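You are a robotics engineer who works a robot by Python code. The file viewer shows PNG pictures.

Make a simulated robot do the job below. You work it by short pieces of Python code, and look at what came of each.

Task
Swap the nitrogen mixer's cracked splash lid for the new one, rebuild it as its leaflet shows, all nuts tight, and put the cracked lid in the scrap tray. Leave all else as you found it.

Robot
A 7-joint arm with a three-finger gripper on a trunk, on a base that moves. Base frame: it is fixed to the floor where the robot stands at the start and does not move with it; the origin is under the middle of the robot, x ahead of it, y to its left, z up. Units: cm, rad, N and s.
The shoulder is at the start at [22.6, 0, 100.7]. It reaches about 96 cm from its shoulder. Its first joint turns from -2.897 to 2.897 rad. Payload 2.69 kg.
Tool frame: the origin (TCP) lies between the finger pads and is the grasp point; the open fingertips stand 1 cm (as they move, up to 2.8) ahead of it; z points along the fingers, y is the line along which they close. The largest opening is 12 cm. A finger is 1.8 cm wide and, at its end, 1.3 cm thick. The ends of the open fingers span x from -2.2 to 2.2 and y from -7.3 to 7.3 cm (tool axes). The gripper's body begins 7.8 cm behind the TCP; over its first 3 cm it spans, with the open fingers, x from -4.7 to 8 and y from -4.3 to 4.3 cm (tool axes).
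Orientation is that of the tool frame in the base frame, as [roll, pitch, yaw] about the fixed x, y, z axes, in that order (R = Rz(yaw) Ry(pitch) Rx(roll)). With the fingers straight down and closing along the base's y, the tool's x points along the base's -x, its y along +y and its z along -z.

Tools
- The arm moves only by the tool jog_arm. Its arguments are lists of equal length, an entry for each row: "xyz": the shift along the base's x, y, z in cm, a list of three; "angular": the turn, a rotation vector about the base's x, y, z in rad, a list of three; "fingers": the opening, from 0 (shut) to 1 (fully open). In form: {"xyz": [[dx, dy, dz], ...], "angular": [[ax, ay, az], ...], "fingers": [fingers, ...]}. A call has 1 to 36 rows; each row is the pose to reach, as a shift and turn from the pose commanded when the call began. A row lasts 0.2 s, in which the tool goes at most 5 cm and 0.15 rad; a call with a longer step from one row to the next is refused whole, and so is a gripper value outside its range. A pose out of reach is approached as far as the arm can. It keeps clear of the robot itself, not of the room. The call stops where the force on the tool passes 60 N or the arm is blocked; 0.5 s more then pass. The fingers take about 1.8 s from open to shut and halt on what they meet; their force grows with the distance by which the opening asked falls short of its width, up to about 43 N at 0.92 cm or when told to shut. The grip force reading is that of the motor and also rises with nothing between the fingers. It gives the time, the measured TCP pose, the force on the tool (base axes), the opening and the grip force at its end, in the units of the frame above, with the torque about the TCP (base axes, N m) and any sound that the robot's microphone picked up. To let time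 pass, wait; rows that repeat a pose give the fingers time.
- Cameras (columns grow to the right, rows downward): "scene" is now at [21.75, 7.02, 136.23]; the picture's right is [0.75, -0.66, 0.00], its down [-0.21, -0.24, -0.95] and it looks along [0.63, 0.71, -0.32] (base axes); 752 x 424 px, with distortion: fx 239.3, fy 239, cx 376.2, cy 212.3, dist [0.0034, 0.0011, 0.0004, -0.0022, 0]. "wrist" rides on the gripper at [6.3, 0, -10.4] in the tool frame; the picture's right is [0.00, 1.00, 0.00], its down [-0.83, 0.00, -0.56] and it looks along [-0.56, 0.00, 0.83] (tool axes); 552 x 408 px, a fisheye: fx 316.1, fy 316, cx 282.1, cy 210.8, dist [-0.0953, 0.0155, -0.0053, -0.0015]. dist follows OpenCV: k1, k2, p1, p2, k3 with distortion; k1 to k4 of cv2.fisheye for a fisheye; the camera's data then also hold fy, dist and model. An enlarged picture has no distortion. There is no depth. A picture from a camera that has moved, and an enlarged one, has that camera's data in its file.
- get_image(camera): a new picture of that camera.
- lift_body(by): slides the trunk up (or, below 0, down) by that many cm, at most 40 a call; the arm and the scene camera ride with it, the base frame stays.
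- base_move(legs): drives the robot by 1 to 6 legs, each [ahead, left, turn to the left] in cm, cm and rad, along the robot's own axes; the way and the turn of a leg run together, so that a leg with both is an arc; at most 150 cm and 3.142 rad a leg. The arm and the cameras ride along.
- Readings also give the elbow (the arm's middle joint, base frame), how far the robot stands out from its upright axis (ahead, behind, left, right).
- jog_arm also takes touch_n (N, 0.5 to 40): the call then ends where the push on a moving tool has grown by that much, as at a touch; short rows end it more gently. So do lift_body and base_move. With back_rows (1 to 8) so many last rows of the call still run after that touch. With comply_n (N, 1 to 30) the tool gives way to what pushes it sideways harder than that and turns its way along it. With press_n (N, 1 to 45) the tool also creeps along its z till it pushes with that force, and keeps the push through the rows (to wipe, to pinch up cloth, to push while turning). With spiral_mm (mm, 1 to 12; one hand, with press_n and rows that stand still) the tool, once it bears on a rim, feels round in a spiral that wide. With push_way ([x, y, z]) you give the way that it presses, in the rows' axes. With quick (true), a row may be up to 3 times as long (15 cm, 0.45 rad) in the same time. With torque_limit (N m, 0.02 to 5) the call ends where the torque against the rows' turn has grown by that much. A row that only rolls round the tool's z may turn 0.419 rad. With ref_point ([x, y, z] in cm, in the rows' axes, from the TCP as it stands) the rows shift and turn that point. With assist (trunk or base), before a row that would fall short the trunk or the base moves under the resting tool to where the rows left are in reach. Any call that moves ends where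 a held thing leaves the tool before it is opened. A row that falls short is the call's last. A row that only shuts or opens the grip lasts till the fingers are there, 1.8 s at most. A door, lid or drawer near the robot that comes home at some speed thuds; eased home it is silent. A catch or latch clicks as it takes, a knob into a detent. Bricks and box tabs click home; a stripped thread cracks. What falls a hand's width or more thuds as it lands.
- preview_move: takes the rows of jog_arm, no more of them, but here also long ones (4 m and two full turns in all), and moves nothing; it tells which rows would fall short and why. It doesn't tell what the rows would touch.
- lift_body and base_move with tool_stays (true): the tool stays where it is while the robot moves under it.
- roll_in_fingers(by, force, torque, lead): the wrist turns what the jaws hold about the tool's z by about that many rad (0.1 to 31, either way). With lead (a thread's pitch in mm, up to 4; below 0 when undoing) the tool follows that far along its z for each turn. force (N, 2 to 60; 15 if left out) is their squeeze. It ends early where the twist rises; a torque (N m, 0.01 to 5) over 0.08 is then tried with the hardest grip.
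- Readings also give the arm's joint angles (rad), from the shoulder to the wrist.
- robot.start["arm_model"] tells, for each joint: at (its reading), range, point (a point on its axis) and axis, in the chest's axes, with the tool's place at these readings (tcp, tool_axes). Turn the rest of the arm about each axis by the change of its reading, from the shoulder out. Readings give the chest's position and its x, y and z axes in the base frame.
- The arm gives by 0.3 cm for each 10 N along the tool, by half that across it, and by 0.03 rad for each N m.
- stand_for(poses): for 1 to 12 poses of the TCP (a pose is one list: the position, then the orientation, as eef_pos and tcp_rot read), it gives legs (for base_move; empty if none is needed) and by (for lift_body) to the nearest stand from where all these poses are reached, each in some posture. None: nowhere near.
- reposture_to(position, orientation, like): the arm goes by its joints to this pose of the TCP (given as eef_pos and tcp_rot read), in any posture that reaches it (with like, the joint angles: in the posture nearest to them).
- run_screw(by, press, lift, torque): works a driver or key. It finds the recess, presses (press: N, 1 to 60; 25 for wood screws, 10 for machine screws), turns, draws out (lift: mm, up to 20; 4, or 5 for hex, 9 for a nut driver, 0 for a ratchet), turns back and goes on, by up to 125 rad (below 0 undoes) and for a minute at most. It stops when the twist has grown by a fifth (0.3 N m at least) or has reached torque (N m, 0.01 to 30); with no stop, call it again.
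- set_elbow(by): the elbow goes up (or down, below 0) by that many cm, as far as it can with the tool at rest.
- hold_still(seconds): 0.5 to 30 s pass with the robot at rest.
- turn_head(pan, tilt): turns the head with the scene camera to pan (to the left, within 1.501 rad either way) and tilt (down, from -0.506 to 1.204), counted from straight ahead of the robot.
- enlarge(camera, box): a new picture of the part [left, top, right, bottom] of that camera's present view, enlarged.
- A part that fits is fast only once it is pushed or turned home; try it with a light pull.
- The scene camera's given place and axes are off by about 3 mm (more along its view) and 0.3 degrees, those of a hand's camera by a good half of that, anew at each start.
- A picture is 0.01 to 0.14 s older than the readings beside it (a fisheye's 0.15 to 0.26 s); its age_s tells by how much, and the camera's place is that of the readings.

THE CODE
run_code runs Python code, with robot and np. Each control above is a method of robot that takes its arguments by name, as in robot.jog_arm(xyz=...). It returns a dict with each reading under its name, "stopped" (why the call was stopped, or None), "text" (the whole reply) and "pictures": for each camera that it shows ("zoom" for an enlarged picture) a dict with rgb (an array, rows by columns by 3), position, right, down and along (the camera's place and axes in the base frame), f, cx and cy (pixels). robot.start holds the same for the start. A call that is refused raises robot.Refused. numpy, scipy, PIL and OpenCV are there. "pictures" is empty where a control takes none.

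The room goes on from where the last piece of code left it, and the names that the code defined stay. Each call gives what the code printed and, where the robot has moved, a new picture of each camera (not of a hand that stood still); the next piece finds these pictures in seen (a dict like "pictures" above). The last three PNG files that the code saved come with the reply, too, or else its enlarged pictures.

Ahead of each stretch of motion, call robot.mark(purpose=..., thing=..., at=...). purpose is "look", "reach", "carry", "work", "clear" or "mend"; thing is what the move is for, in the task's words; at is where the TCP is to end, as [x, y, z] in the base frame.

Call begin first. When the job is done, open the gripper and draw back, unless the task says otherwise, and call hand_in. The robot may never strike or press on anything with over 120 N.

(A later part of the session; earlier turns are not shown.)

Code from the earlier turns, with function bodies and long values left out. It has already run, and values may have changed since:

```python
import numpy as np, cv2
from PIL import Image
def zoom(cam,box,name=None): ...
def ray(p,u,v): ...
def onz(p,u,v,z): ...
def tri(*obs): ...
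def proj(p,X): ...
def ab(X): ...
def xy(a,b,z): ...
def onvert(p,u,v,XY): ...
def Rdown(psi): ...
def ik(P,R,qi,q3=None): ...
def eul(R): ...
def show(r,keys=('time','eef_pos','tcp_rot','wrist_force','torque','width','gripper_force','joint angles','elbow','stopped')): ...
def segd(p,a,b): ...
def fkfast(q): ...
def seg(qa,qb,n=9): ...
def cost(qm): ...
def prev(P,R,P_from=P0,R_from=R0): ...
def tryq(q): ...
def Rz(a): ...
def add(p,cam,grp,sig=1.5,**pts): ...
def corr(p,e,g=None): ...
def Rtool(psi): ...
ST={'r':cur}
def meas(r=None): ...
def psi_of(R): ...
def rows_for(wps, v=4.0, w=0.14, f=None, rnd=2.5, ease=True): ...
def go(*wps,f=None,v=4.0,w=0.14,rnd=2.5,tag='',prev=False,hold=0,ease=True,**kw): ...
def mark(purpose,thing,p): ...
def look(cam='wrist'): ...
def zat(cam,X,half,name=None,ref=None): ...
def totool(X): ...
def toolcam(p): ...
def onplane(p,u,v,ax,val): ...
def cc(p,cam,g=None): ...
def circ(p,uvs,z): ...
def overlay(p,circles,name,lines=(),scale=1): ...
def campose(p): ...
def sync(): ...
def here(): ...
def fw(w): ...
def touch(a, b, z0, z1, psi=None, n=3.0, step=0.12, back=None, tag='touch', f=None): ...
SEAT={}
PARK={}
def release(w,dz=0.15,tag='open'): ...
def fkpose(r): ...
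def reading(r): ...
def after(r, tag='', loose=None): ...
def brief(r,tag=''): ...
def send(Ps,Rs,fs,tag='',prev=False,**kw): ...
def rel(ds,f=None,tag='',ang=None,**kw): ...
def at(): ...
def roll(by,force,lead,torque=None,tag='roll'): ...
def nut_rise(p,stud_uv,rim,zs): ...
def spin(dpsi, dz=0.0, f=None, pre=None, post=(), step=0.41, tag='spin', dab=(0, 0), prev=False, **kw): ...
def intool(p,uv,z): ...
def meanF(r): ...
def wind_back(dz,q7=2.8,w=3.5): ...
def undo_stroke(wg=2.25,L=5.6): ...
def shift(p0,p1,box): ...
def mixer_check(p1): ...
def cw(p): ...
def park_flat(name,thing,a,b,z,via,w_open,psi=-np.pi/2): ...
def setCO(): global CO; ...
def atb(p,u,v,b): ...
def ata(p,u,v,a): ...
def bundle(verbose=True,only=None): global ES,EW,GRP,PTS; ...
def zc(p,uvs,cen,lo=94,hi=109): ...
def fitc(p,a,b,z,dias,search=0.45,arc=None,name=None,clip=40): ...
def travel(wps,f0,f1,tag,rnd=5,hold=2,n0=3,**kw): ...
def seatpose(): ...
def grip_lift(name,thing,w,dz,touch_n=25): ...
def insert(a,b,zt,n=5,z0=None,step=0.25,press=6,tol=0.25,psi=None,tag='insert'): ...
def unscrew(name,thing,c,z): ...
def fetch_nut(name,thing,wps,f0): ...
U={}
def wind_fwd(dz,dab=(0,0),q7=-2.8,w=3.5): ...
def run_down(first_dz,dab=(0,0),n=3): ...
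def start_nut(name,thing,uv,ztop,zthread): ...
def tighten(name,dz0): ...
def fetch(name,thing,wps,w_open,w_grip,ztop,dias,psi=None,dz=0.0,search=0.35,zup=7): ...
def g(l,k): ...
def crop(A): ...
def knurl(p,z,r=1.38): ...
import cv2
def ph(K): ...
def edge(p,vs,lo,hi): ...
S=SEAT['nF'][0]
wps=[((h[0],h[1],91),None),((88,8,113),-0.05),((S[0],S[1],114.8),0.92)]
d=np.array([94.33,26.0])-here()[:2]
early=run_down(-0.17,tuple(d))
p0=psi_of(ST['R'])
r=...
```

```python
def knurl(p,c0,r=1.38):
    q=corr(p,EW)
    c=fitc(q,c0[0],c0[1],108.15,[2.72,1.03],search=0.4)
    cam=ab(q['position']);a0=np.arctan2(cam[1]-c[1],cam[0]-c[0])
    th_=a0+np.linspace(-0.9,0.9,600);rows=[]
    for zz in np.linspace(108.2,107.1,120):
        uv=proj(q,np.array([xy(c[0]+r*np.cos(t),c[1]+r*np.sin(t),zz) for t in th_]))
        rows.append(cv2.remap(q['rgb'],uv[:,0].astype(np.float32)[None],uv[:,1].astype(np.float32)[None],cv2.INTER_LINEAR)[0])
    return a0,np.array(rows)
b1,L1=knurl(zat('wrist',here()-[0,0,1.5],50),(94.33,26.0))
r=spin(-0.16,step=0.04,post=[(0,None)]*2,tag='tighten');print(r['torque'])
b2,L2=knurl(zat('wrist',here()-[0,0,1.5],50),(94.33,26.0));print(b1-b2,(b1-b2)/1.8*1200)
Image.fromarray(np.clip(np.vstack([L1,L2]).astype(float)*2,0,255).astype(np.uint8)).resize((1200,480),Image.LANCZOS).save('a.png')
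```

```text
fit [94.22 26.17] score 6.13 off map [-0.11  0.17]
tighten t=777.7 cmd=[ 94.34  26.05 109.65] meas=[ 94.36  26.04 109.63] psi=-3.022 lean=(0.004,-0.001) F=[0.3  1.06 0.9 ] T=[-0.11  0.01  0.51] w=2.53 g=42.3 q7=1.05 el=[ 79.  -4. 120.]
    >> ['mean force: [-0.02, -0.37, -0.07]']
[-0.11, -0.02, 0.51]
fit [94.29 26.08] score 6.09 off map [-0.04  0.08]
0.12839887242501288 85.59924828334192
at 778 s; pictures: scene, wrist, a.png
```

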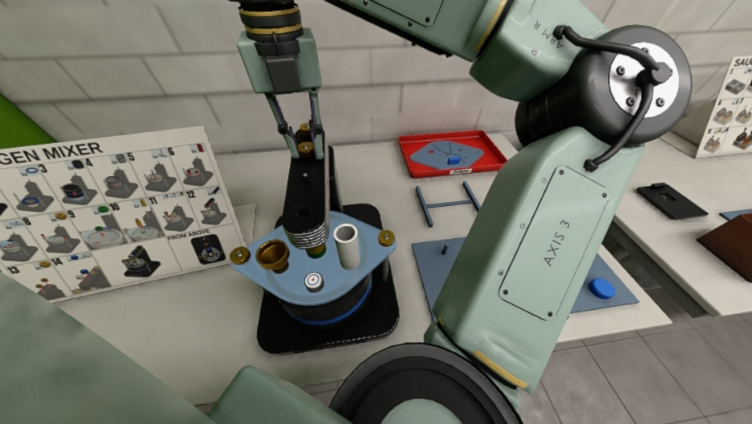

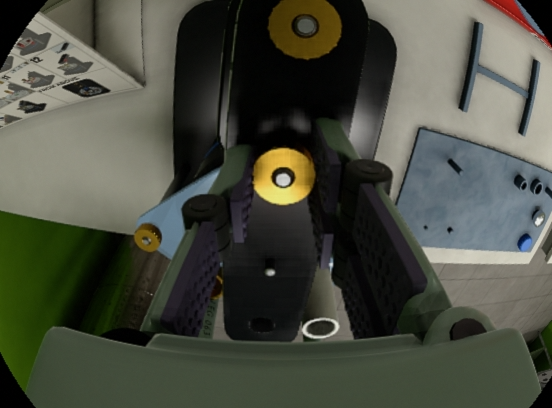

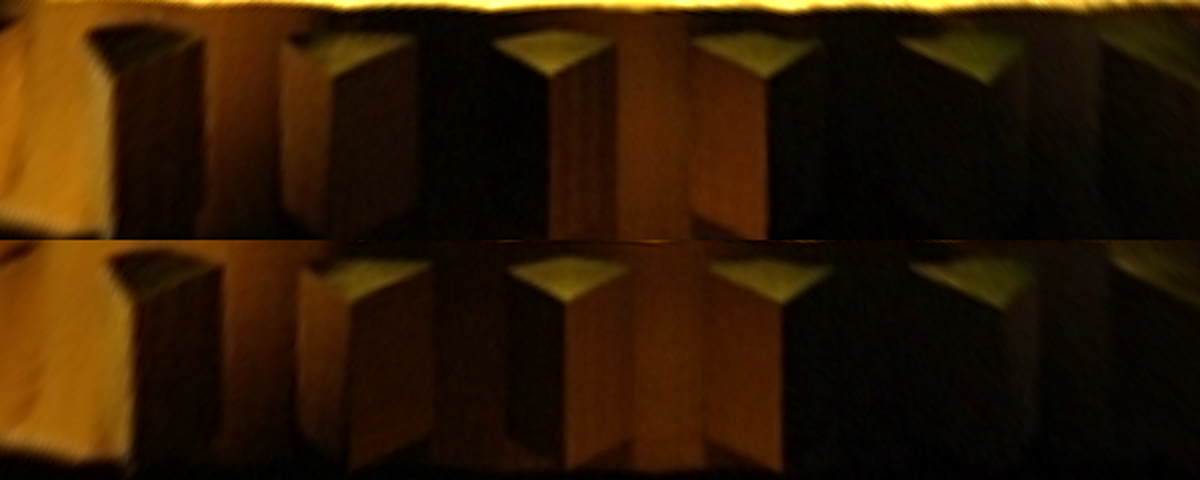

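```python
h=here();mark('clear','arm nut',(h[0],h[1],h[2]))
rel([[0,0,0]]*2,f=fw(4.4),tag='open')
mark('reach','arm nut',(100.86,26.0,109.66))
travel([((95.3,26.02,110.3),np.pi),((100.0,26.02,110.3),None),((100.86,26.0,109.66),None)],ST['f'],ST['f'],'at nut',rnd=1,hold=2)
z=zat('wrist',(100.86,26,108.15),50);c=fitc(cw(z),100.86,26,108.15,[2.72,1.03],search=0.3,name='a.png');print(c-here()[:2])
b1,L1=knurl(z,(100.86,26.0))
```

```text
open t=779.5 cmd=[ 94.34  26.05 109.67] meas=[ 94.34  26.05 109.71] psi=-3.041 lean=(0.003,-0.001) F=[-0.11  0.34  0.2 ] T=[ 0.01  0.01 -0.02] w=4.39 g=0.2 q7=1.07 el=[ 79.  -4. 120.]
    >> ['mean force: [0.09, -0.2, -0.6]']
at nut t=781.0 cmd=[100.85  25.99 109.63] meas=[100.8   25.97 109.54] psi=-3.133 lean=(-0.000,-0.001) F=[ 0.44 -0.64 -0.7 ] T=[ 0.02 -0.03  0.  ] w=4.39 g=0.0 q7=1.02 el=[ 81.  -1. 120.]
    >> ['mean force: [0.29, -0.05, -0.14]']
fit [100.87  26.08] score 6.32 off map [0.01 0.08]
[0.02 0.09]
fit [100.8   26.09] score 6.31 off map [-0.06  0.09]
at 781 s; pictures: scene, wrist, a.png
```

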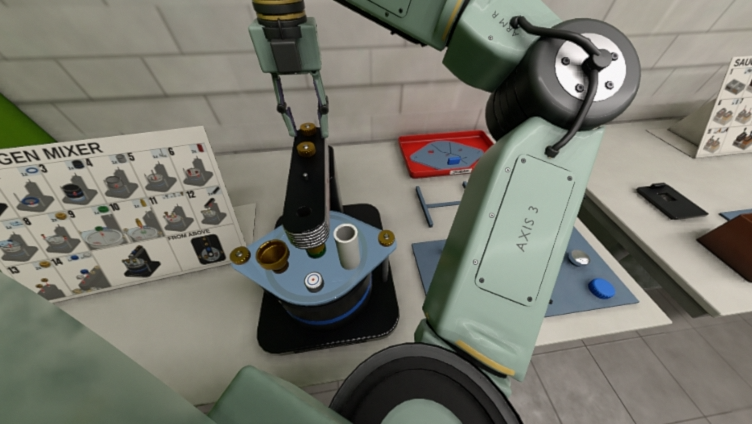

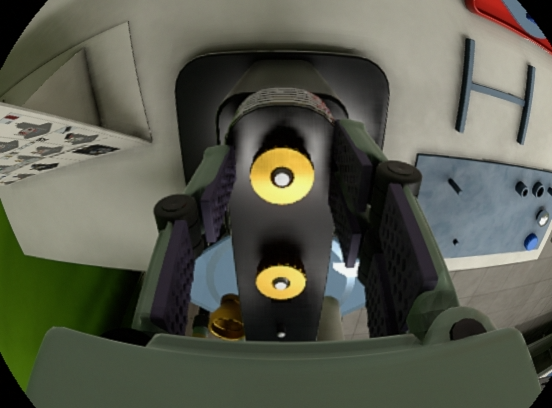

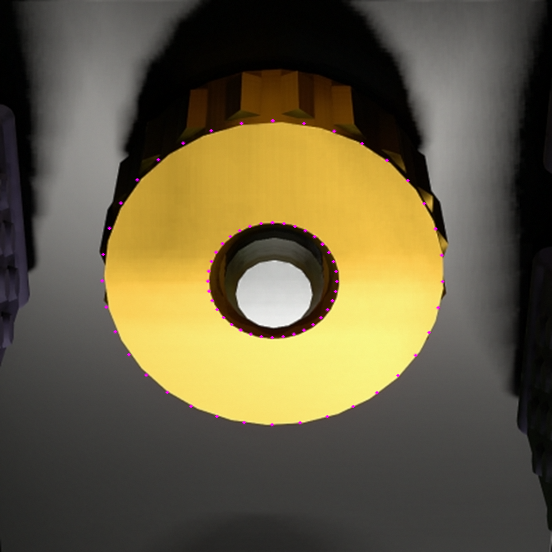

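```python
mark('work','arm nut',(100.86,26.06,109.63))
rel([[0.0,0.07,0]],f=fw(2.9),tag='close')
r=spin(-0.11,pre=fw(0.5),step=0.04,post=[(0,None)]*2,tag='tighten');print(r['torque'])
b2,L2=knurl(zat('wrist',here()-[0,0,1.5],50),(100.86,26.0));print(b1-b2,(b1-b2)/1.8*1200)
Image.fromarray(np.clip(np.vstack([L1,L2]).astype(float)*2,0,255).astype(np.uint8)).resize((1200,480),Image.LANCZOS).save('a.png')
```

```text
close t=781.8 cmd=[100.86  26.06 109.62] meas=[100.9   26.04 109.6 ] psi=-3.134 lean=(0.001,-0.001) F=[-0.18 -0.26  0.1 ] T=[0.02 0.04 0.03] w=2.91 g=0.0 q7=1.02 el=[ 81.  -1. 120.]
tighten t=784.3 cmd=[100.87  26.07 109.63] meas=[100.94  26.1  109.55] psi=3.045 lean=(0.002,-0.004) F=[ 1.04 -1.12 -2.8 ] T=[ 0.08 -0.11  0.25] w=2.5 g=42.8 q7=1.13 el=[ 81.  -1. 120.]
    >> ['mean force: [0.89, 0.01, -0.27]']
[0.11, -0.08, 0.25]
fit [100.84  26.12] score 6.13 off map [-0.02  0.12]
0.087386668826725 58.25777921781666
at 784 s; pictures: scene, wrist, a.png
```

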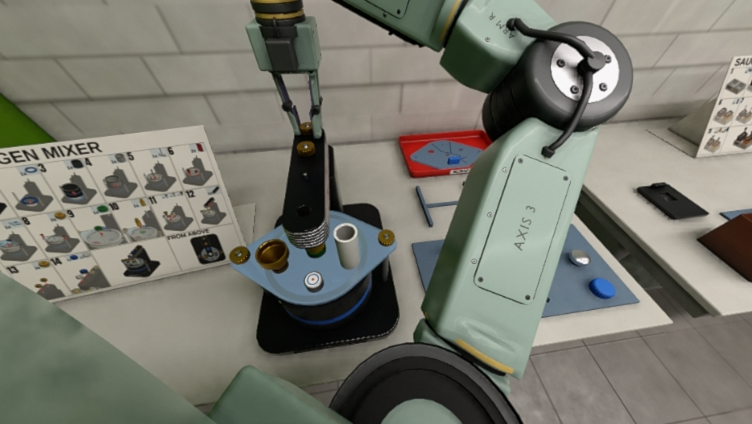

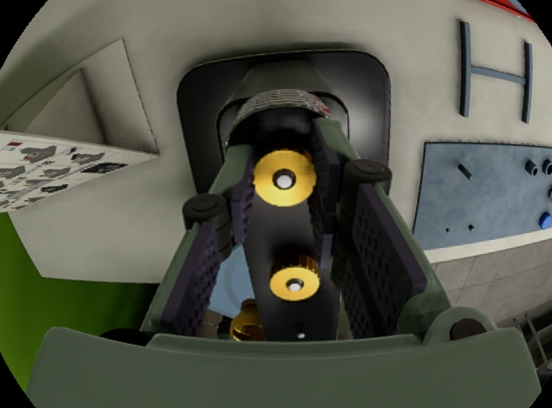

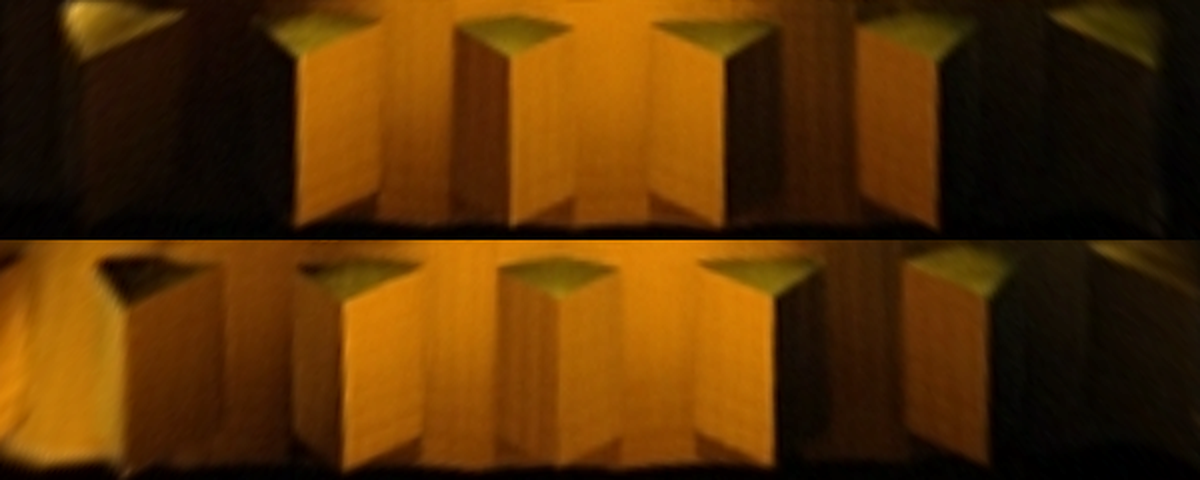

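```python
r=spin(-0.022,step=0.04,post=[(0,None)]*2,tag='tighten');print(r['torque'])
```

```text
tighten t=785.0 cmd=[100.88  26.09 109.62] meas=[100.96  26.18 109.51] psi=3.026 lean=(0.005,-0.003) F=[ 2.26 -0.84 -2.1 ] T=[-0.04 -0.05  0.21] w=2.5 g=42.7 q7=1.15 el=[ 81.  -1. 120.]
    >> ['mean force: [2.68, 0.09, -2.04]']
[-0.02, -0.06, 0.21]
at 785 s; pictures: scene, wrist
```

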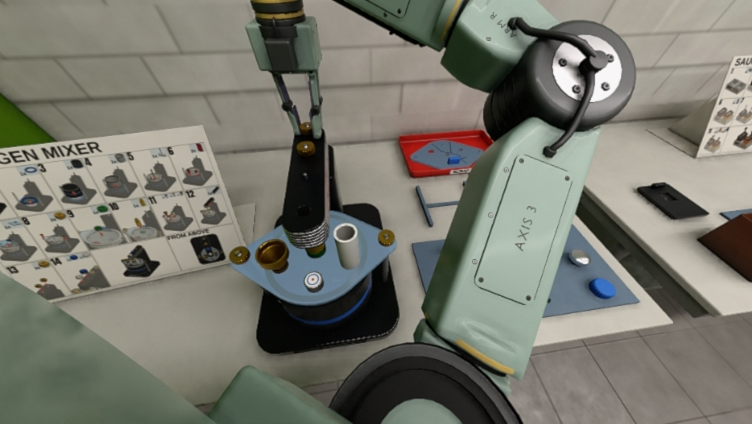

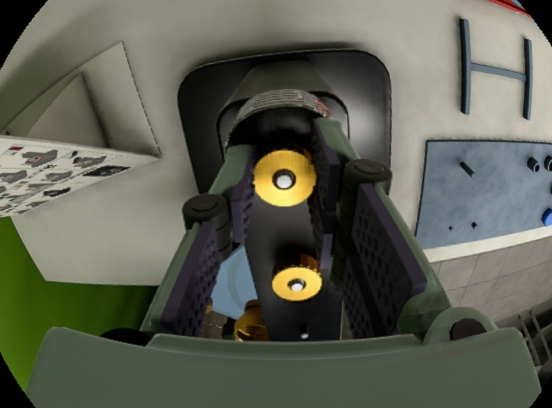

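```python
h=here();mark('clear','arm nut',(h[0],h[1],113))
rel([[0,0,0]]*2,f=fw(3.7),tag='open')
P=PARK['knob'][0]
wps=[((h[0],h[1],114.0),None),((90,8,112),-2.5)]
W=wps+[((P[0],P[1],P[2]+7),-np.pi/2),((P[0],P[1],P[2]+0.35),None)]
t=go(*W,prev=True,rnd=3)
assert 'every row' in t
fetch('knob','blue knob',wps,5.0,2.9,82.65,[3.6],psi=-np.pi/2,dz=0.35)
```

```text
open t=786.6 cmd=[100.88  26.09 109.61] meas=[100.89  26.12 109.59] psi=3.016 lean=(0.005,-0.003) F=[-0.22 -0.77 -1.5 ] T=[-0.02  0.02  0.  ] w=3.7 g=0.0 q7=1.15 el=[ 81.  -1. 120.]
    >> ['mean force: [0.44, 0.37, -0.84]']
 23 rows: every row is in reach
at knob t=791.7 cmd=[ 73.23 -31.08  84.14] meas=[ 73.21 -30.99  84.13] psi=-1.575 lean=(-0.006,-0.001) F=[ 0.35 -0.62 -0.4 ] T=[0.   0.01 0.02] w=4.97 g=0.0 q7=-1.91 el=[ 41. -15. 104.]
    >> ['mean force: [0.38, 0.38, 0.27]']
fit [ 73.37 -31.09] score 5.08 off map [0.14 0.  ]
grip t=792.6 cmd=[ 73.39 -31.1   84.14] meas=[ 73.47 -31.13  84.15] psi=-1.565 lean=(-0.004,-0.001) F=[-0.2  -0.36 -0.4 ] T=[ 0.    0.   -0.02] w=3.95 g=33.5 q7=-1.92 el=[ 41. -16. 105.]
    >> ['mean force: [0.24, 0.15, -0.07]']
at 793 s; pictures: scene, wrist, a.png
```

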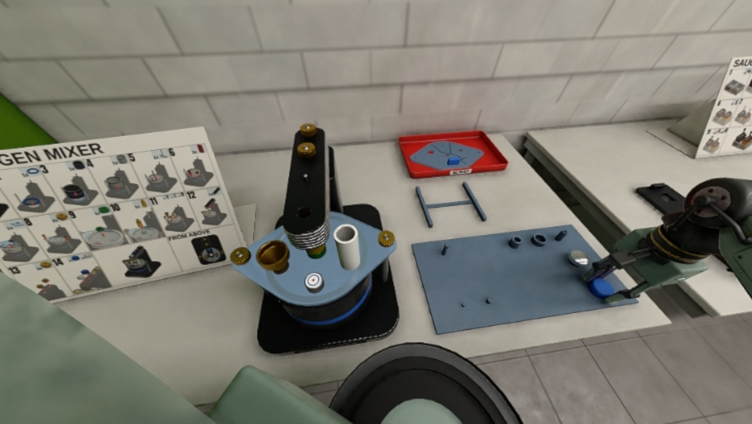

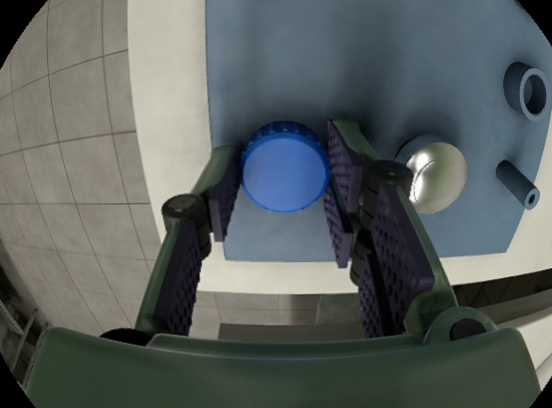

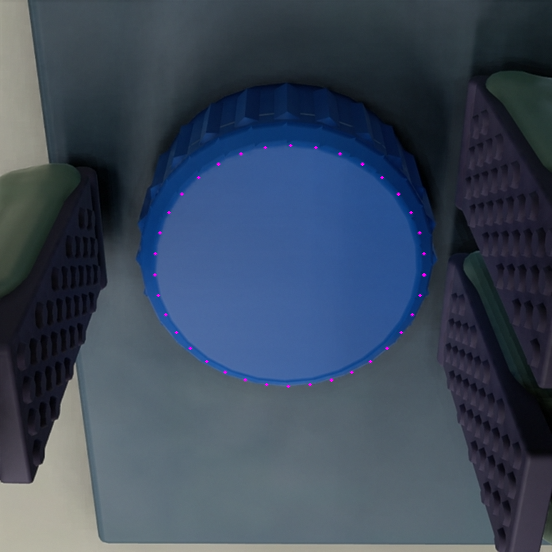

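```python
h=here()
wps=[((h[0],h[1],91),None),((87,8,113),-0.3),((89.6,26.02,113.3),0.0)]
t=go(*wps,prev=True,rnd=5,hold=2);assert 'every row' in t
mark('carry','blue knob',(87.8,26.02,110.0))
travel(wps,ST['f'],ST['f'],'over pin',rnd=5,hold=2)
U['z']=zat('wrist',here()-[0.8,0,3.5],75,'b.png')
print(proj(cw(U['z']),xy(87.8,26.02,107.56)))
U['s']=zoom('scene',[255,130,355,215],'c.png')
```

```text
23 rows: every row is in reach
over pin t=797.3 cmd=[ 89.59  26.02 113.3 ] meas=[ 89.51  26.04 113.28] psi=0.002 lean=(-0.001,0.000) F=[ 0.62 -0.38 -0.7 ] T=[-0.04  0.03  0.01] w=3.95 g=39.0 q7=-1.91 el=[ 77.  -4. 122.]
    >> ['mean force: [0.12, -0.02, -0.13]']
[[291.11 173.08]]
at 797 s; pictures: scene, wrist, b.png, c.png
```

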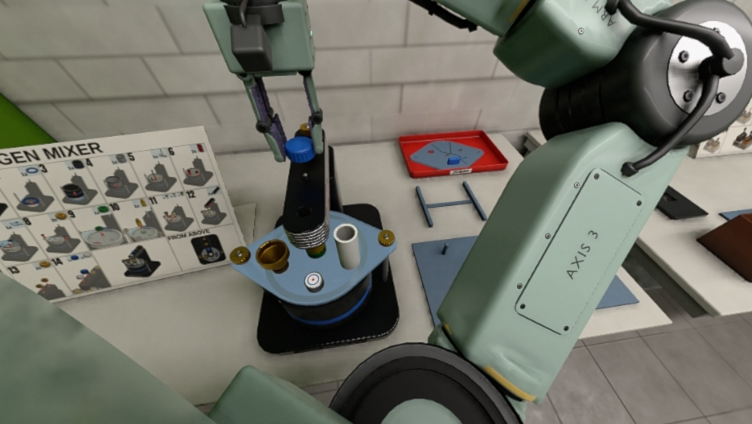

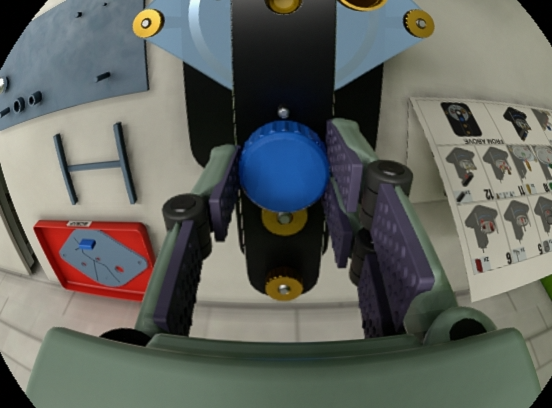

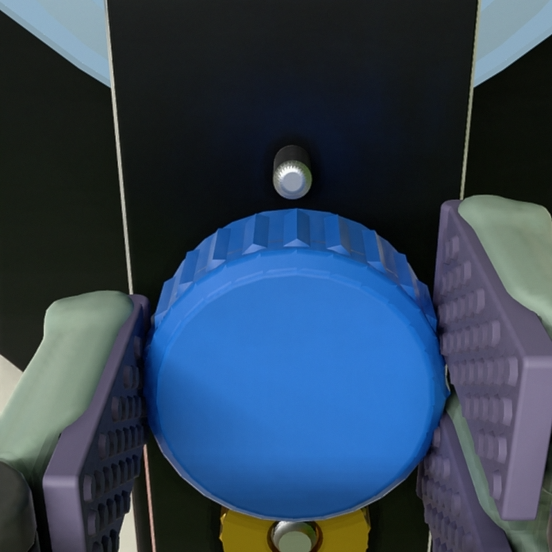

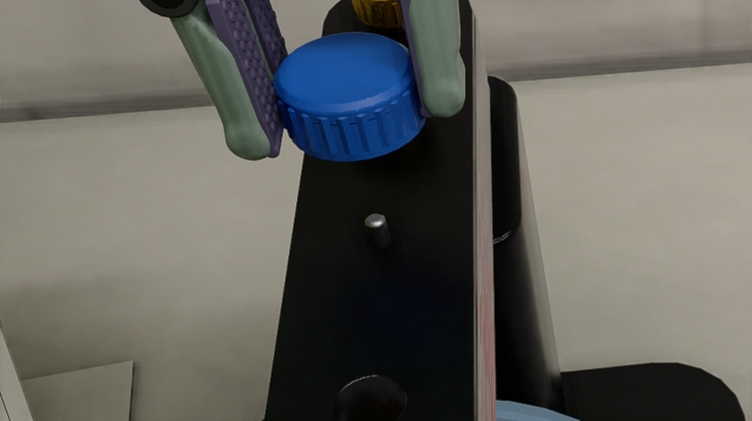

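```python
p=cw(U['z']);h=here()
pin=ab(onz(p,292.5,181,107.56));print('pin',pin)
print('top near edge',ab(onz(p,297,277,h[2]-1.49)),'far',ab(onz(p,297,517,h[2]-1.49)))
print('bottom near ridge',ab(onz(p,296,208.5,h[2]-3.29)))
print('sides',ab(onz(p,145,385,h[2]-1.8)),ab(onz(p,449,385,h[2]-1.8)))
c1=fitc(p,h[0],h[1],h[2]-1.49,[3.52],search=0.3,name='a.png')
c2=fitc(p,h[0],h[1],h[2]-1.75,[4.0],search=0.3,name='b.png')
print(h)
```

```text
pin [ 87.92  26.04 107.56]
top near edge [ 87.85  26.08 111.81] far [ 91.33  26.1  111.81]
bottom near ridge [ 87.59  26.08 110.01]
sides [ 89.45  24.09 111.5 ] [ 89.45  28.08 111.5 ]
fit [89.6  26.04] score 5.22 off map [0.01 0.02]
fit [89.61 26.03] score 5.84 off map [0.02 0.01]
[ 89.59  26.02 113.3 ]
at 797 s; pictures: a.png, b.png
```

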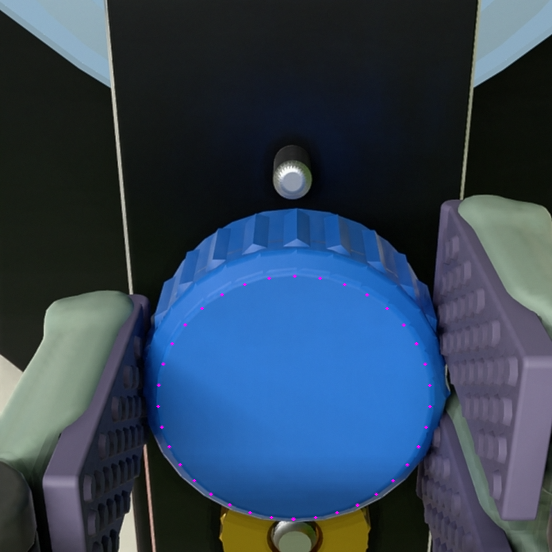

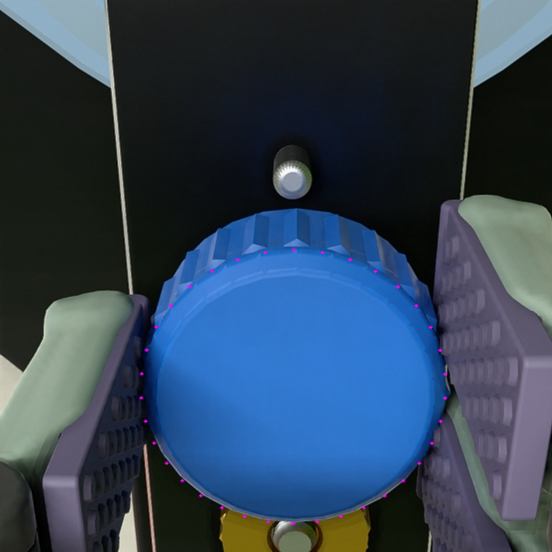

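```python
r=touch(87.88,25.97,111.3,109.6,n=4,step=0.2,tag='knob')
print(at(),r['text'].split('\n')[-1])
```

```text
knob t=801.0 cmd=[ 87.88  25.95 110.06] meas=[ 87.86  25.88 109.97] psi=0.002 lean=(-0.001,-0.005) F=[ 0.16  0.58 -3.  ] T=[-0.13 -0.06 -0.03] w=3.95 g=39.4 q7=-1.81 el=[ 78.  -6. 119.]
    >> ['heard: snap', 'stopped in row 15: the force on the tool changed by as much as was asked']
[ 87.86  25.88 109.97] stopped in row 15: the force on the tool changed by as much as was asked; the commanded pose now lies on the row's line, as far along as the tool got
at 801 s; pictures: scene, wrist
```

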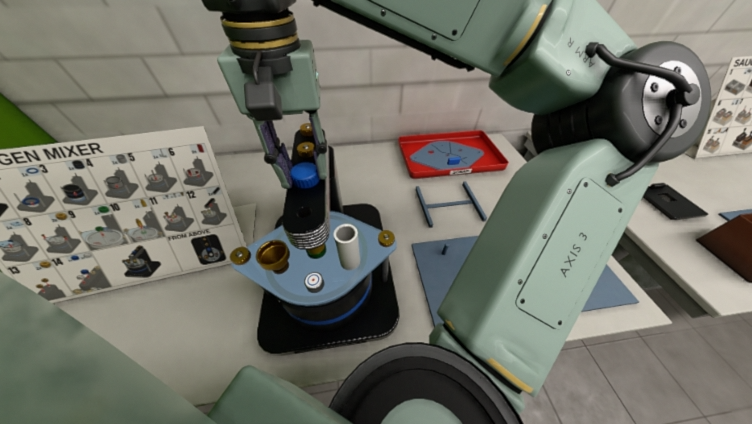

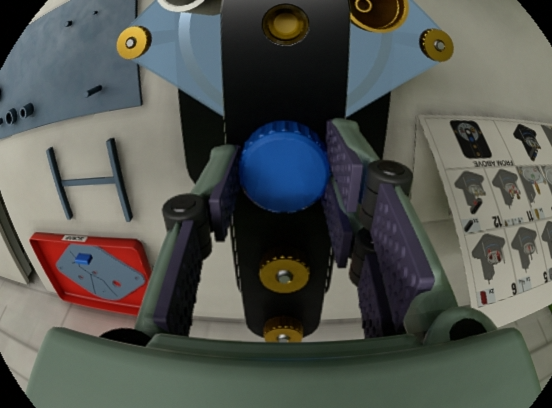

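```python
mark('work','blue knob',(87.88,25.95,109.9))
r=rel([[0,0,-0.2],[0,0,-0.4],[0,0,-0.4],[0,0,-0.4]],tag='press');print(meanF(r))
zat('scene',(87.8,26,107),22,'a.png')
```

```text
press t=801.9 cmd=[ 87.87  25.94 109.69] meas=[ 87.86  25.88 109.97] psi=0.002 lean=(-0.000,-0.004) F=[1.08 0.53 8.  ] T=[-0.4   0.04  0.01] w=3.95 g=39.6 q7=-1.81 el=[ 78.  -5. 119.]
    >> ['mean force: [1.23, 0.1, 8.07]']
[ 1.21 -0.23  8.07]
at 802 s; pictures: scene, wrist, a.png
```

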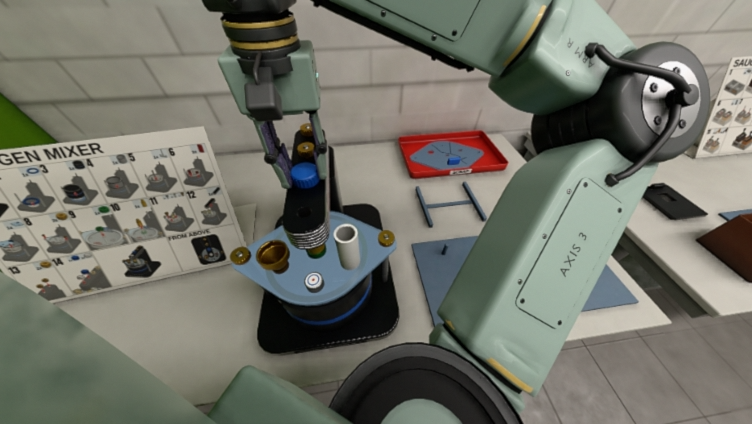

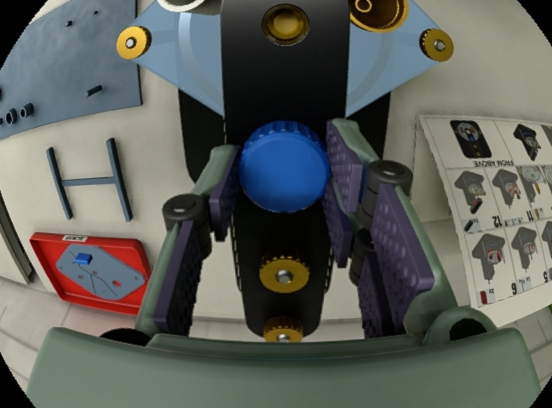

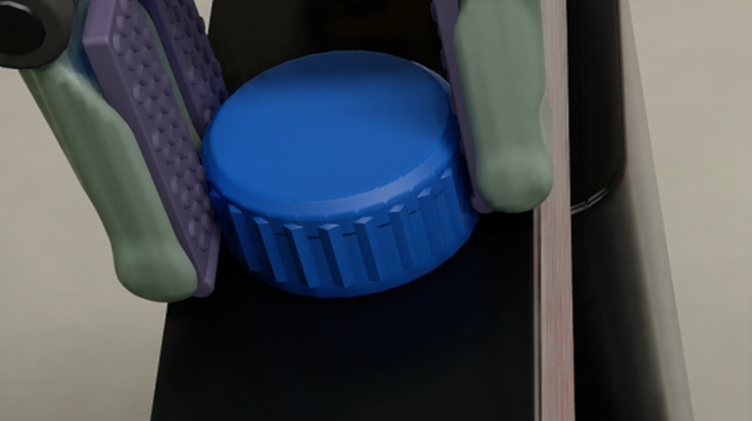

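```python
U['zh']=zat('wrist',(81.2,26.02,106.65),45)
q=cw(U['zh']);q['position']=q['position']+np.array([0,0,at()[2]-here()[2]])
U['hole']=fitc(q,81.2,26.0,106.65,[2.0],search=0.35,name='b.png')
h=here();mark('clear','blue knob',(h[0],h[1],114))
rel([[0,0,0.28],[0,0,0.28]],f=[ST['f'],fw(5.0)],tag='open')
h=here();P=PARK['dome'][0]
wps=[((h[0],h[1],114.3),None),((86,8,112),-0.7)]
W=wps+[((P[0],P[1],P[2]+7),-np.pi/2),((P[0],P[1],P[2]+0.25),None)]
t=go(*W,prev=True,rnd=3)
assert 'every row' in t and ST['r']['width']>4.8
mark('reach','silver dome',P+[0,0,0.25])
travel(W,ST['f'],fw(5.0),'at dome',n0=4,rnd=3)
z=zat('wrist',(P[0],P[1],82.9),80,'c.png');c=fitc(cw(z),P[0],P[1],82.9,[3.8],search=0.35,name='a.png');print(c-here()[:2])
```

```text
fit [81.29 26.  ] score 6.32 off map [0.09 0.  ]
open t=802.6 cmd=[ 87.87  25.93 109.92] meas=[ 87.88  25.93 109.85] psi=0.002 lean=(0.002,0.003) F=[-0.62  0.38 -0.2 ] T=[-0.04  0.02  0.  ] w=4.98 g=0.1 q7=-1.81 el=[ 78.  -6. 119.]
 22 rows: every row is in reach
at dome t=807.5 cmd=[ 80.27 -30.93  84.98] meas=[ 80.27 -30.91  84.94] psi=-1.568 lean=(0.003,0.001) F=[-0.94 -0.77  0.  ] T=[-0.01  0.01 -0.01] w=4.98 g=0.0 q7=-1.85 el=[ 47. -18. 105.]
    >> ['mean force: [0.48, 0.32, 0.15]']
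fit [ 80.34 -30.81] score 4.3 off map [0.08 0.13]
[0.08 0.13]
at 808 s; pictures: scene, wrist, b.png, c.png, a.png
```

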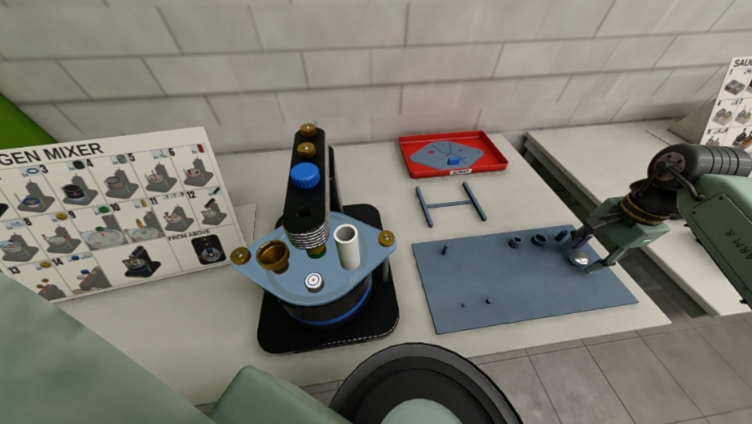

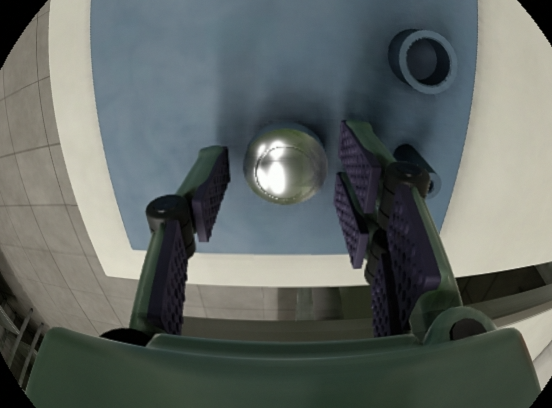

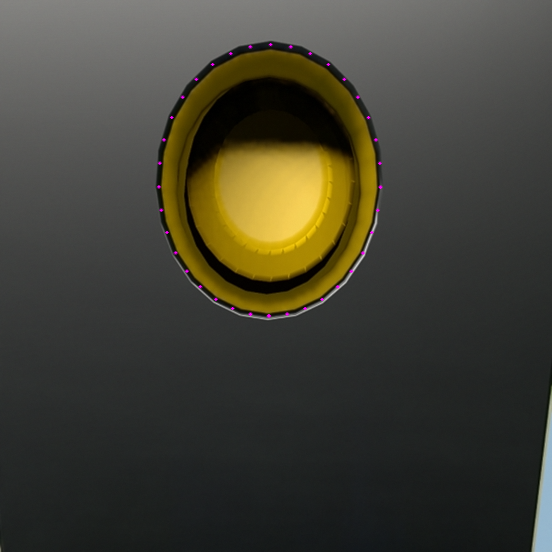

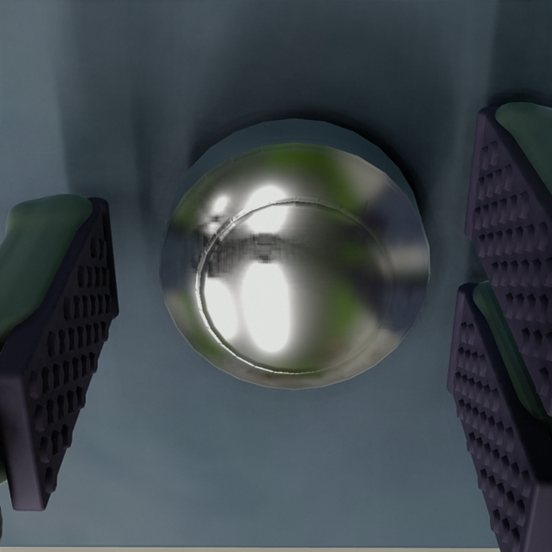

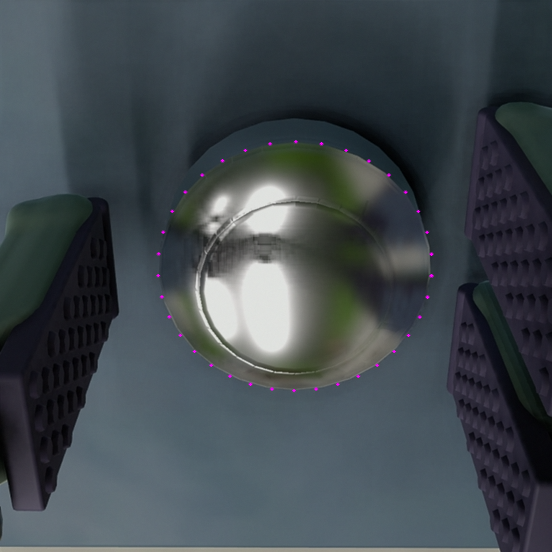

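```python
d=(c-here()[:2])*0.85
mark('work','silver dome',(c[0],c[1],here()[2]))
r=rel([[d[0],d[1],0]]*4,f=fw(2.9),tag='grip')
assert 3.55<r['width']<3.9
h=here();U['zgrip']=h[2]
wps=[((h[0],h[1],92),None),((82,8,113),-0.3),((82.6,26.0,114.0),0.0)]
t=go(*wps,prev=True,rnd=5,hold=2);assert 'every row' in t
Ps,Rs=rows_for(wps,rnd=5)
print([np.round(ab(p),1).tolist() for p in Ps])
```

```text
grip t=808.4 cmd=[ 80.32 -30.84  84.97] meas=[ 80.26 -30.89  84.96] psi=-1.569 lean=(0.002,0.001) F=[-1.25  0.35  0.1 ] T=[-0.03  0.08 -0.02] w=3.73 g=30.5 q7=-1.85 el=[ 47. -18. 105.]
    >> ['mean force: [-0.98, -0.51, -0.02]']
 22 rows: every row is in reach
[[80.3, -30.8, 86.3], [80.3, -30.8, 88.9], [80.4, -29.3, 92.3], [80.5, -26.1, 94.6], [80.7, -22.7, 96.4], [80.8, -19.2, 98.3], [81.0, -15.8, 100.1], [81.1, -12.4, 102.0], [81.3, -8.9, 103.9], [81.4, -5.4, 105.7], [81.6, -2.0, 107.6], [81.7, 1.4, 109.4], [81.9, 4.8, 111.2], [82.0, 8.5, 112.6], [82.1, 12.4, 113.2], [82.3, 16.3, 113.5], [82.4, 20.2, 113.7], [82.5, 23.2, 113.8], [82.6, 25.0, 113.9], [82.6, 26.0, 114.0]]
at 808 s; pictures: scene, wrist
```

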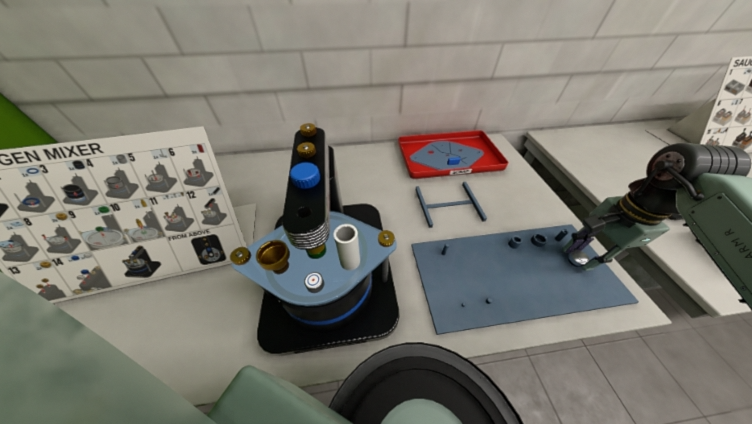

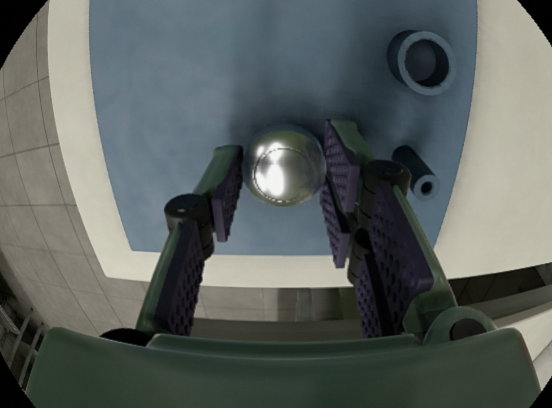

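```python
mark('carry','silver dome',(81.25,26.0,109.7))
travel(wps,ST['f'],ST['f'],'over hole',rnd=5,hold=2)
h=here()
U['z']=zat('wrist',h-[0.8,0,3.5],75,'c.png');p=cw(U['z'])
ch=fitc(p,81.25,26.0,106.65,[2.0],search=0.35,name='b.png')
cd=fitc(p,h[0],h[1],h[2]-2.07,[3.76],search=0.3,name='a.png')
print(h[:2]+ch-cd)
```

```text
over hole t=813.0 cmd=[ 82.57  25.99 114.02] meas=[ 82.44  25.96 114.1 ] psi=0.002 lean=(0.002,-0.004) F=[-0.09  0.44 -0.3 ] T=[ 0.   -0.03  0.01] w=3.73 g=30.3 q7=-1.76 el=[ 74.  -6. 122.]
    >> ['mean force: [0.54, 0.26, -0.42]']
fit [81.24 26.03] score 5.11 off map [-0.01  0.03]
fit [82.53 26.  ] score 5.55 off map [-0.04  0.01]
[81.28 26.02]
at 813 s; pictures: scene, wrist, c.png, b.png, a.png
```

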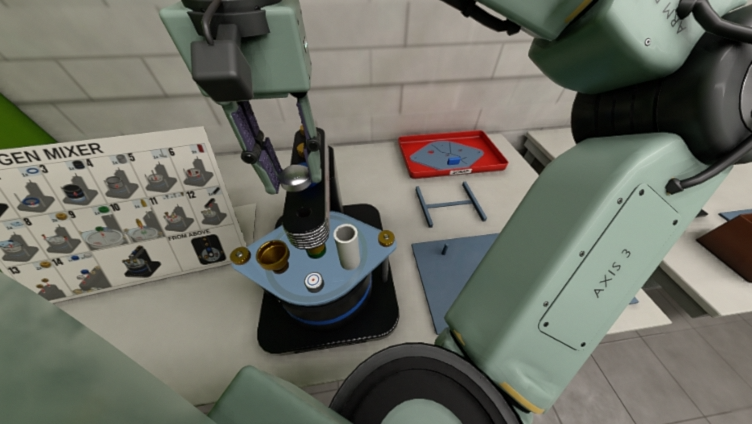

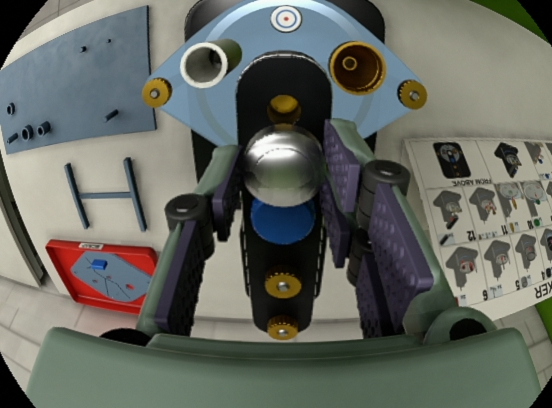

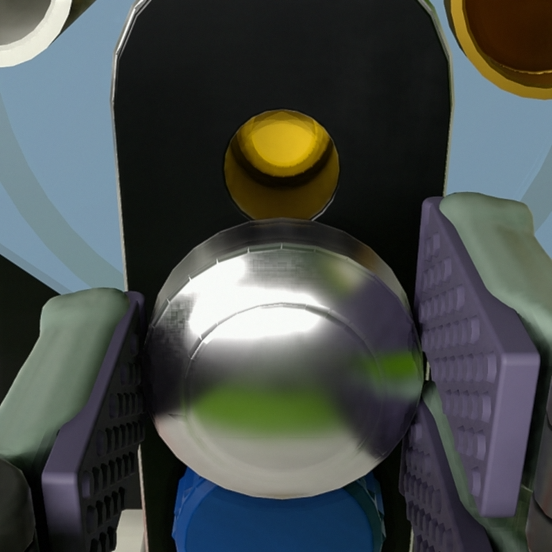

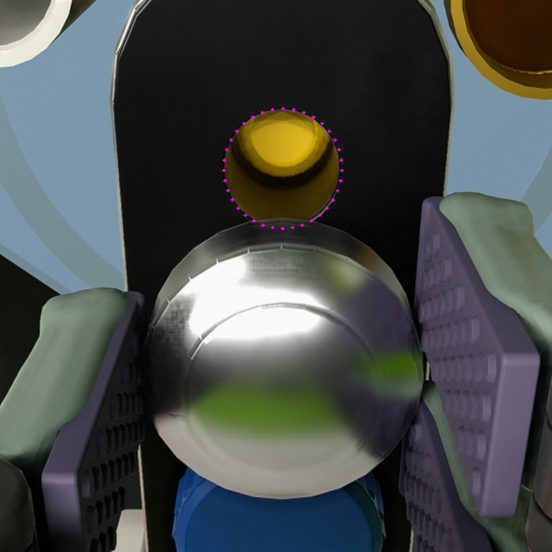

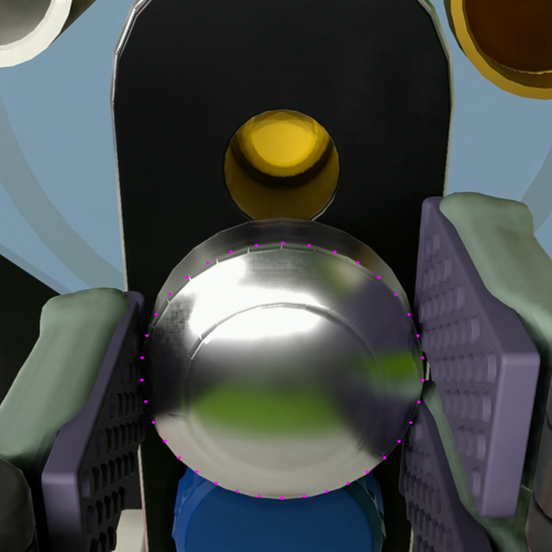

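```python
r=touch(81.27,26.01,111.2,109.35,n=4,step=0.2,tag='dome')
print(at())
```

```text
dome t=816.9 cmd=[ 81.29  26.   109.86] meas=[ 81.37  25.96 109.86] psi=0.002 lean=(0.002,-0.004) F=[ 0.47 -0.55  0.7 ] T=[ 0.03  0.01 -0.01] w=3.73 g=30.3 q7=-1.71 el=[ 74.  -7. 121.]
    >> ['stopped in row 17: the force on the tool changed by as much as was asked']
[ 81.37  25.96 109.86]
at 817 s; pictures: scene, wrist
```

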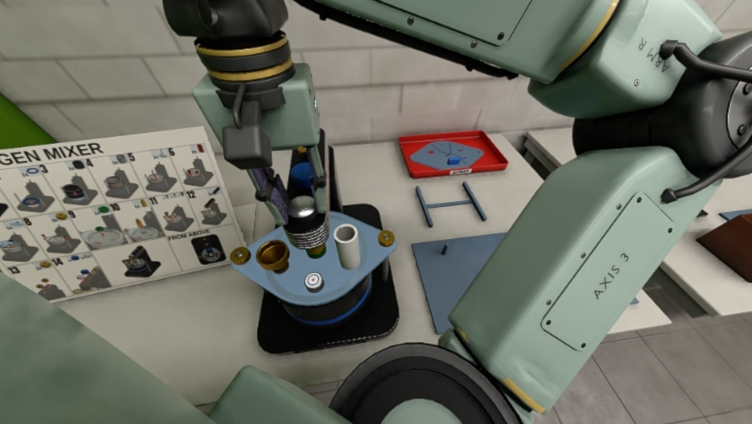

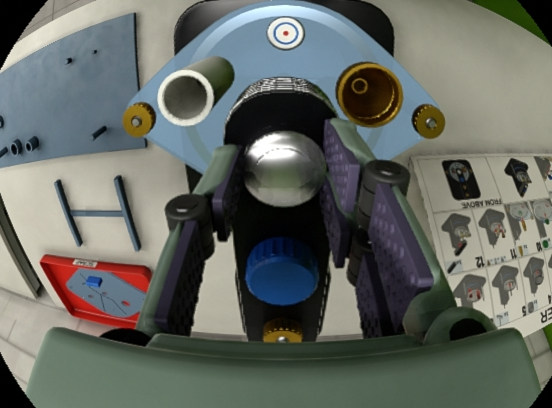

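```python
mark('work','silver dome',(81.29,26.0,109.7))
r=rel([[0,0,-0.18],[0,0,-0.36],[0,0,-0.52],[0,0,-0.52],[0,0,-0.52]],tag='press');print(meanF(r))
zat('scene',(81.25,26,107),25,'a.png')
```

```text
press t=818.0 cmd=[ 81.28  25.99 109.33] meas=[ 81.25  25.93 109.64] psi=0.002 lean=(0.005,-0.001) F=[ 1.69 -2.86 10.9 ] T=[ 0.02 -0.01  0.02] w=3.73 g=30.1 q7=-1.71 el=[ 74.  -7. 121.]
    >> ['mean force: [1.45, -1.98, 11.26]', 'heard: snap']
[ 0.86 -2.3  11.26]
at 818 s; pictures: scene, wrist, a.png
```

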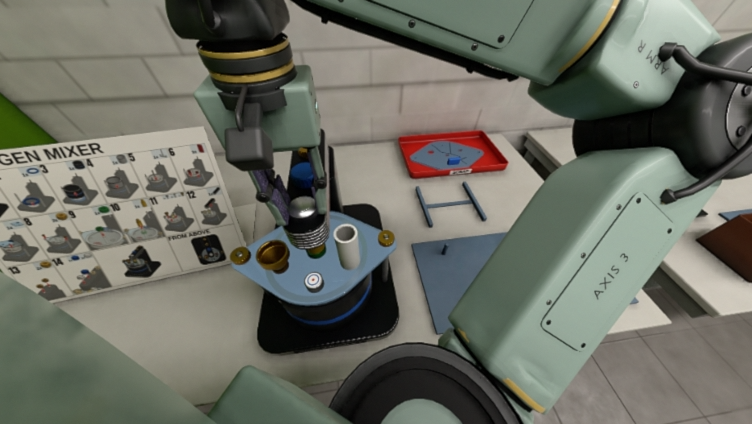

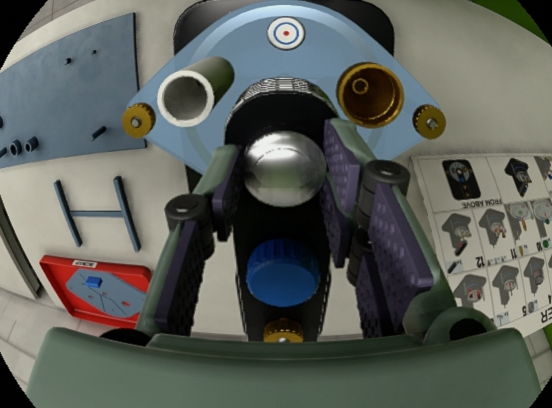

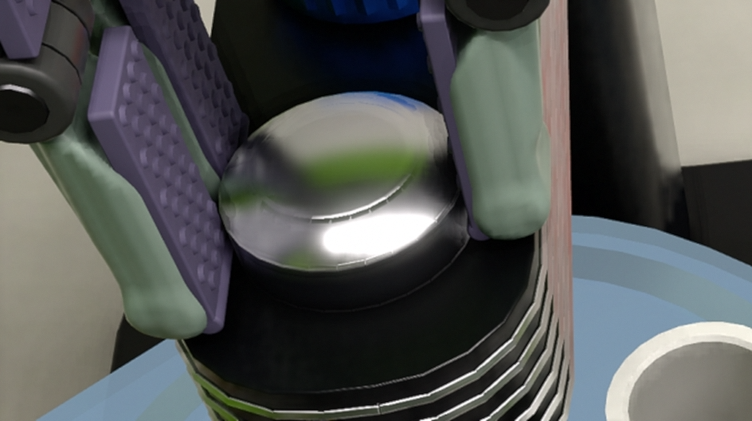

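```python
r=rel([[0,0,0.3],[0,0,0.5],[0,0,0.5],[0,0,0.5]],tag='pull');print(meanF(r))
```

```text
pull t=818.9 cmd=[ 81.27  25.99 109.79] meas=[ 81.26  25.93 109.64] psi=0.001 lean=(0.003,-0.001) F=[-0.91 -3.27 -3.3 ] T=[ 0.04 -0.06  0.01] w=3.73 g=30.2 q7=-1.71 el=[ 74.  -7. 121.]
    >> ['mean force: [0.26, -3.25, -1.56]']
[-0.62 -3.2  -1.56]
at 819 s; pictures: scene, wrist
```

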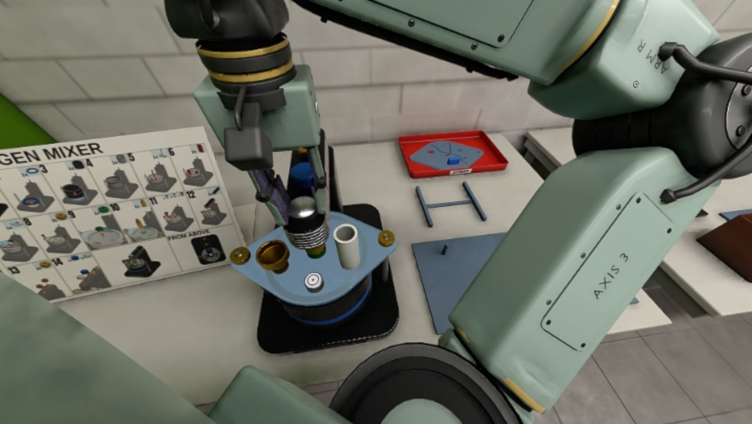

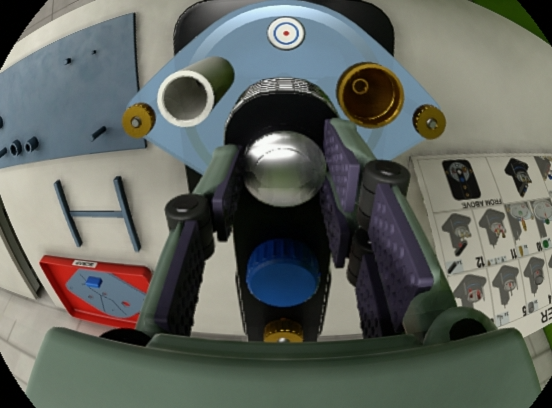

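```python
h=here();E=(76,-10,112)
mark('clear','silver dome',E)
rel([[0,-0.04,-0.08]],f=fw(5.2),tag='open')
h=here()
W=[((h[0],h[1],115.0),None),(E,-0.6)]
t=go(*W,prev=True,rnd=3);assert 'every row' in t and ST['r']['width']>5
travel(W,ST['f'],1.0,'clear',n0=4,rnd=3,hold=1)
z1=zoom('scene',[205,110,425,330],'a.png')
z2=zoom('scene',[225,205,405,310],'b.png')
z3=zoom('scene',[255,115,365,225],'c.png')
```

```text
open t=819.7 cmd=[ 81.27  25.95 109.68] meas=[ 81.26  25.97 109.64] psi=0.001 lean=(0.003,-0.001) F=[0.34 0.84 1.6 ] T=[0.01 0.02 0.  ] w=5.19 g=0.1 q7=-1.71 el=[ 74.  -7. 121.]
 13 rows: would fall short: row 10, 11, 12, 13 (row 10: the arm would meet the robot's body; short by 2.9 cm and 0.052 rad; another posture of the arm reaches the last pose; with assist the robot looks for a place from which the rows are in reach)
Traceback (most recent call last):
  File "code178", line 6, in <module>
    t=go(*W,prev=True,rnd=3);assert 'every row' in t and ST['r']['width']>5
                                    ^^^^^^^^^^^^^^^^^^^^^^^^^^^^^^^^^^^^^^^
AssertionError
at 820 s; pictures: scene, wrist
```

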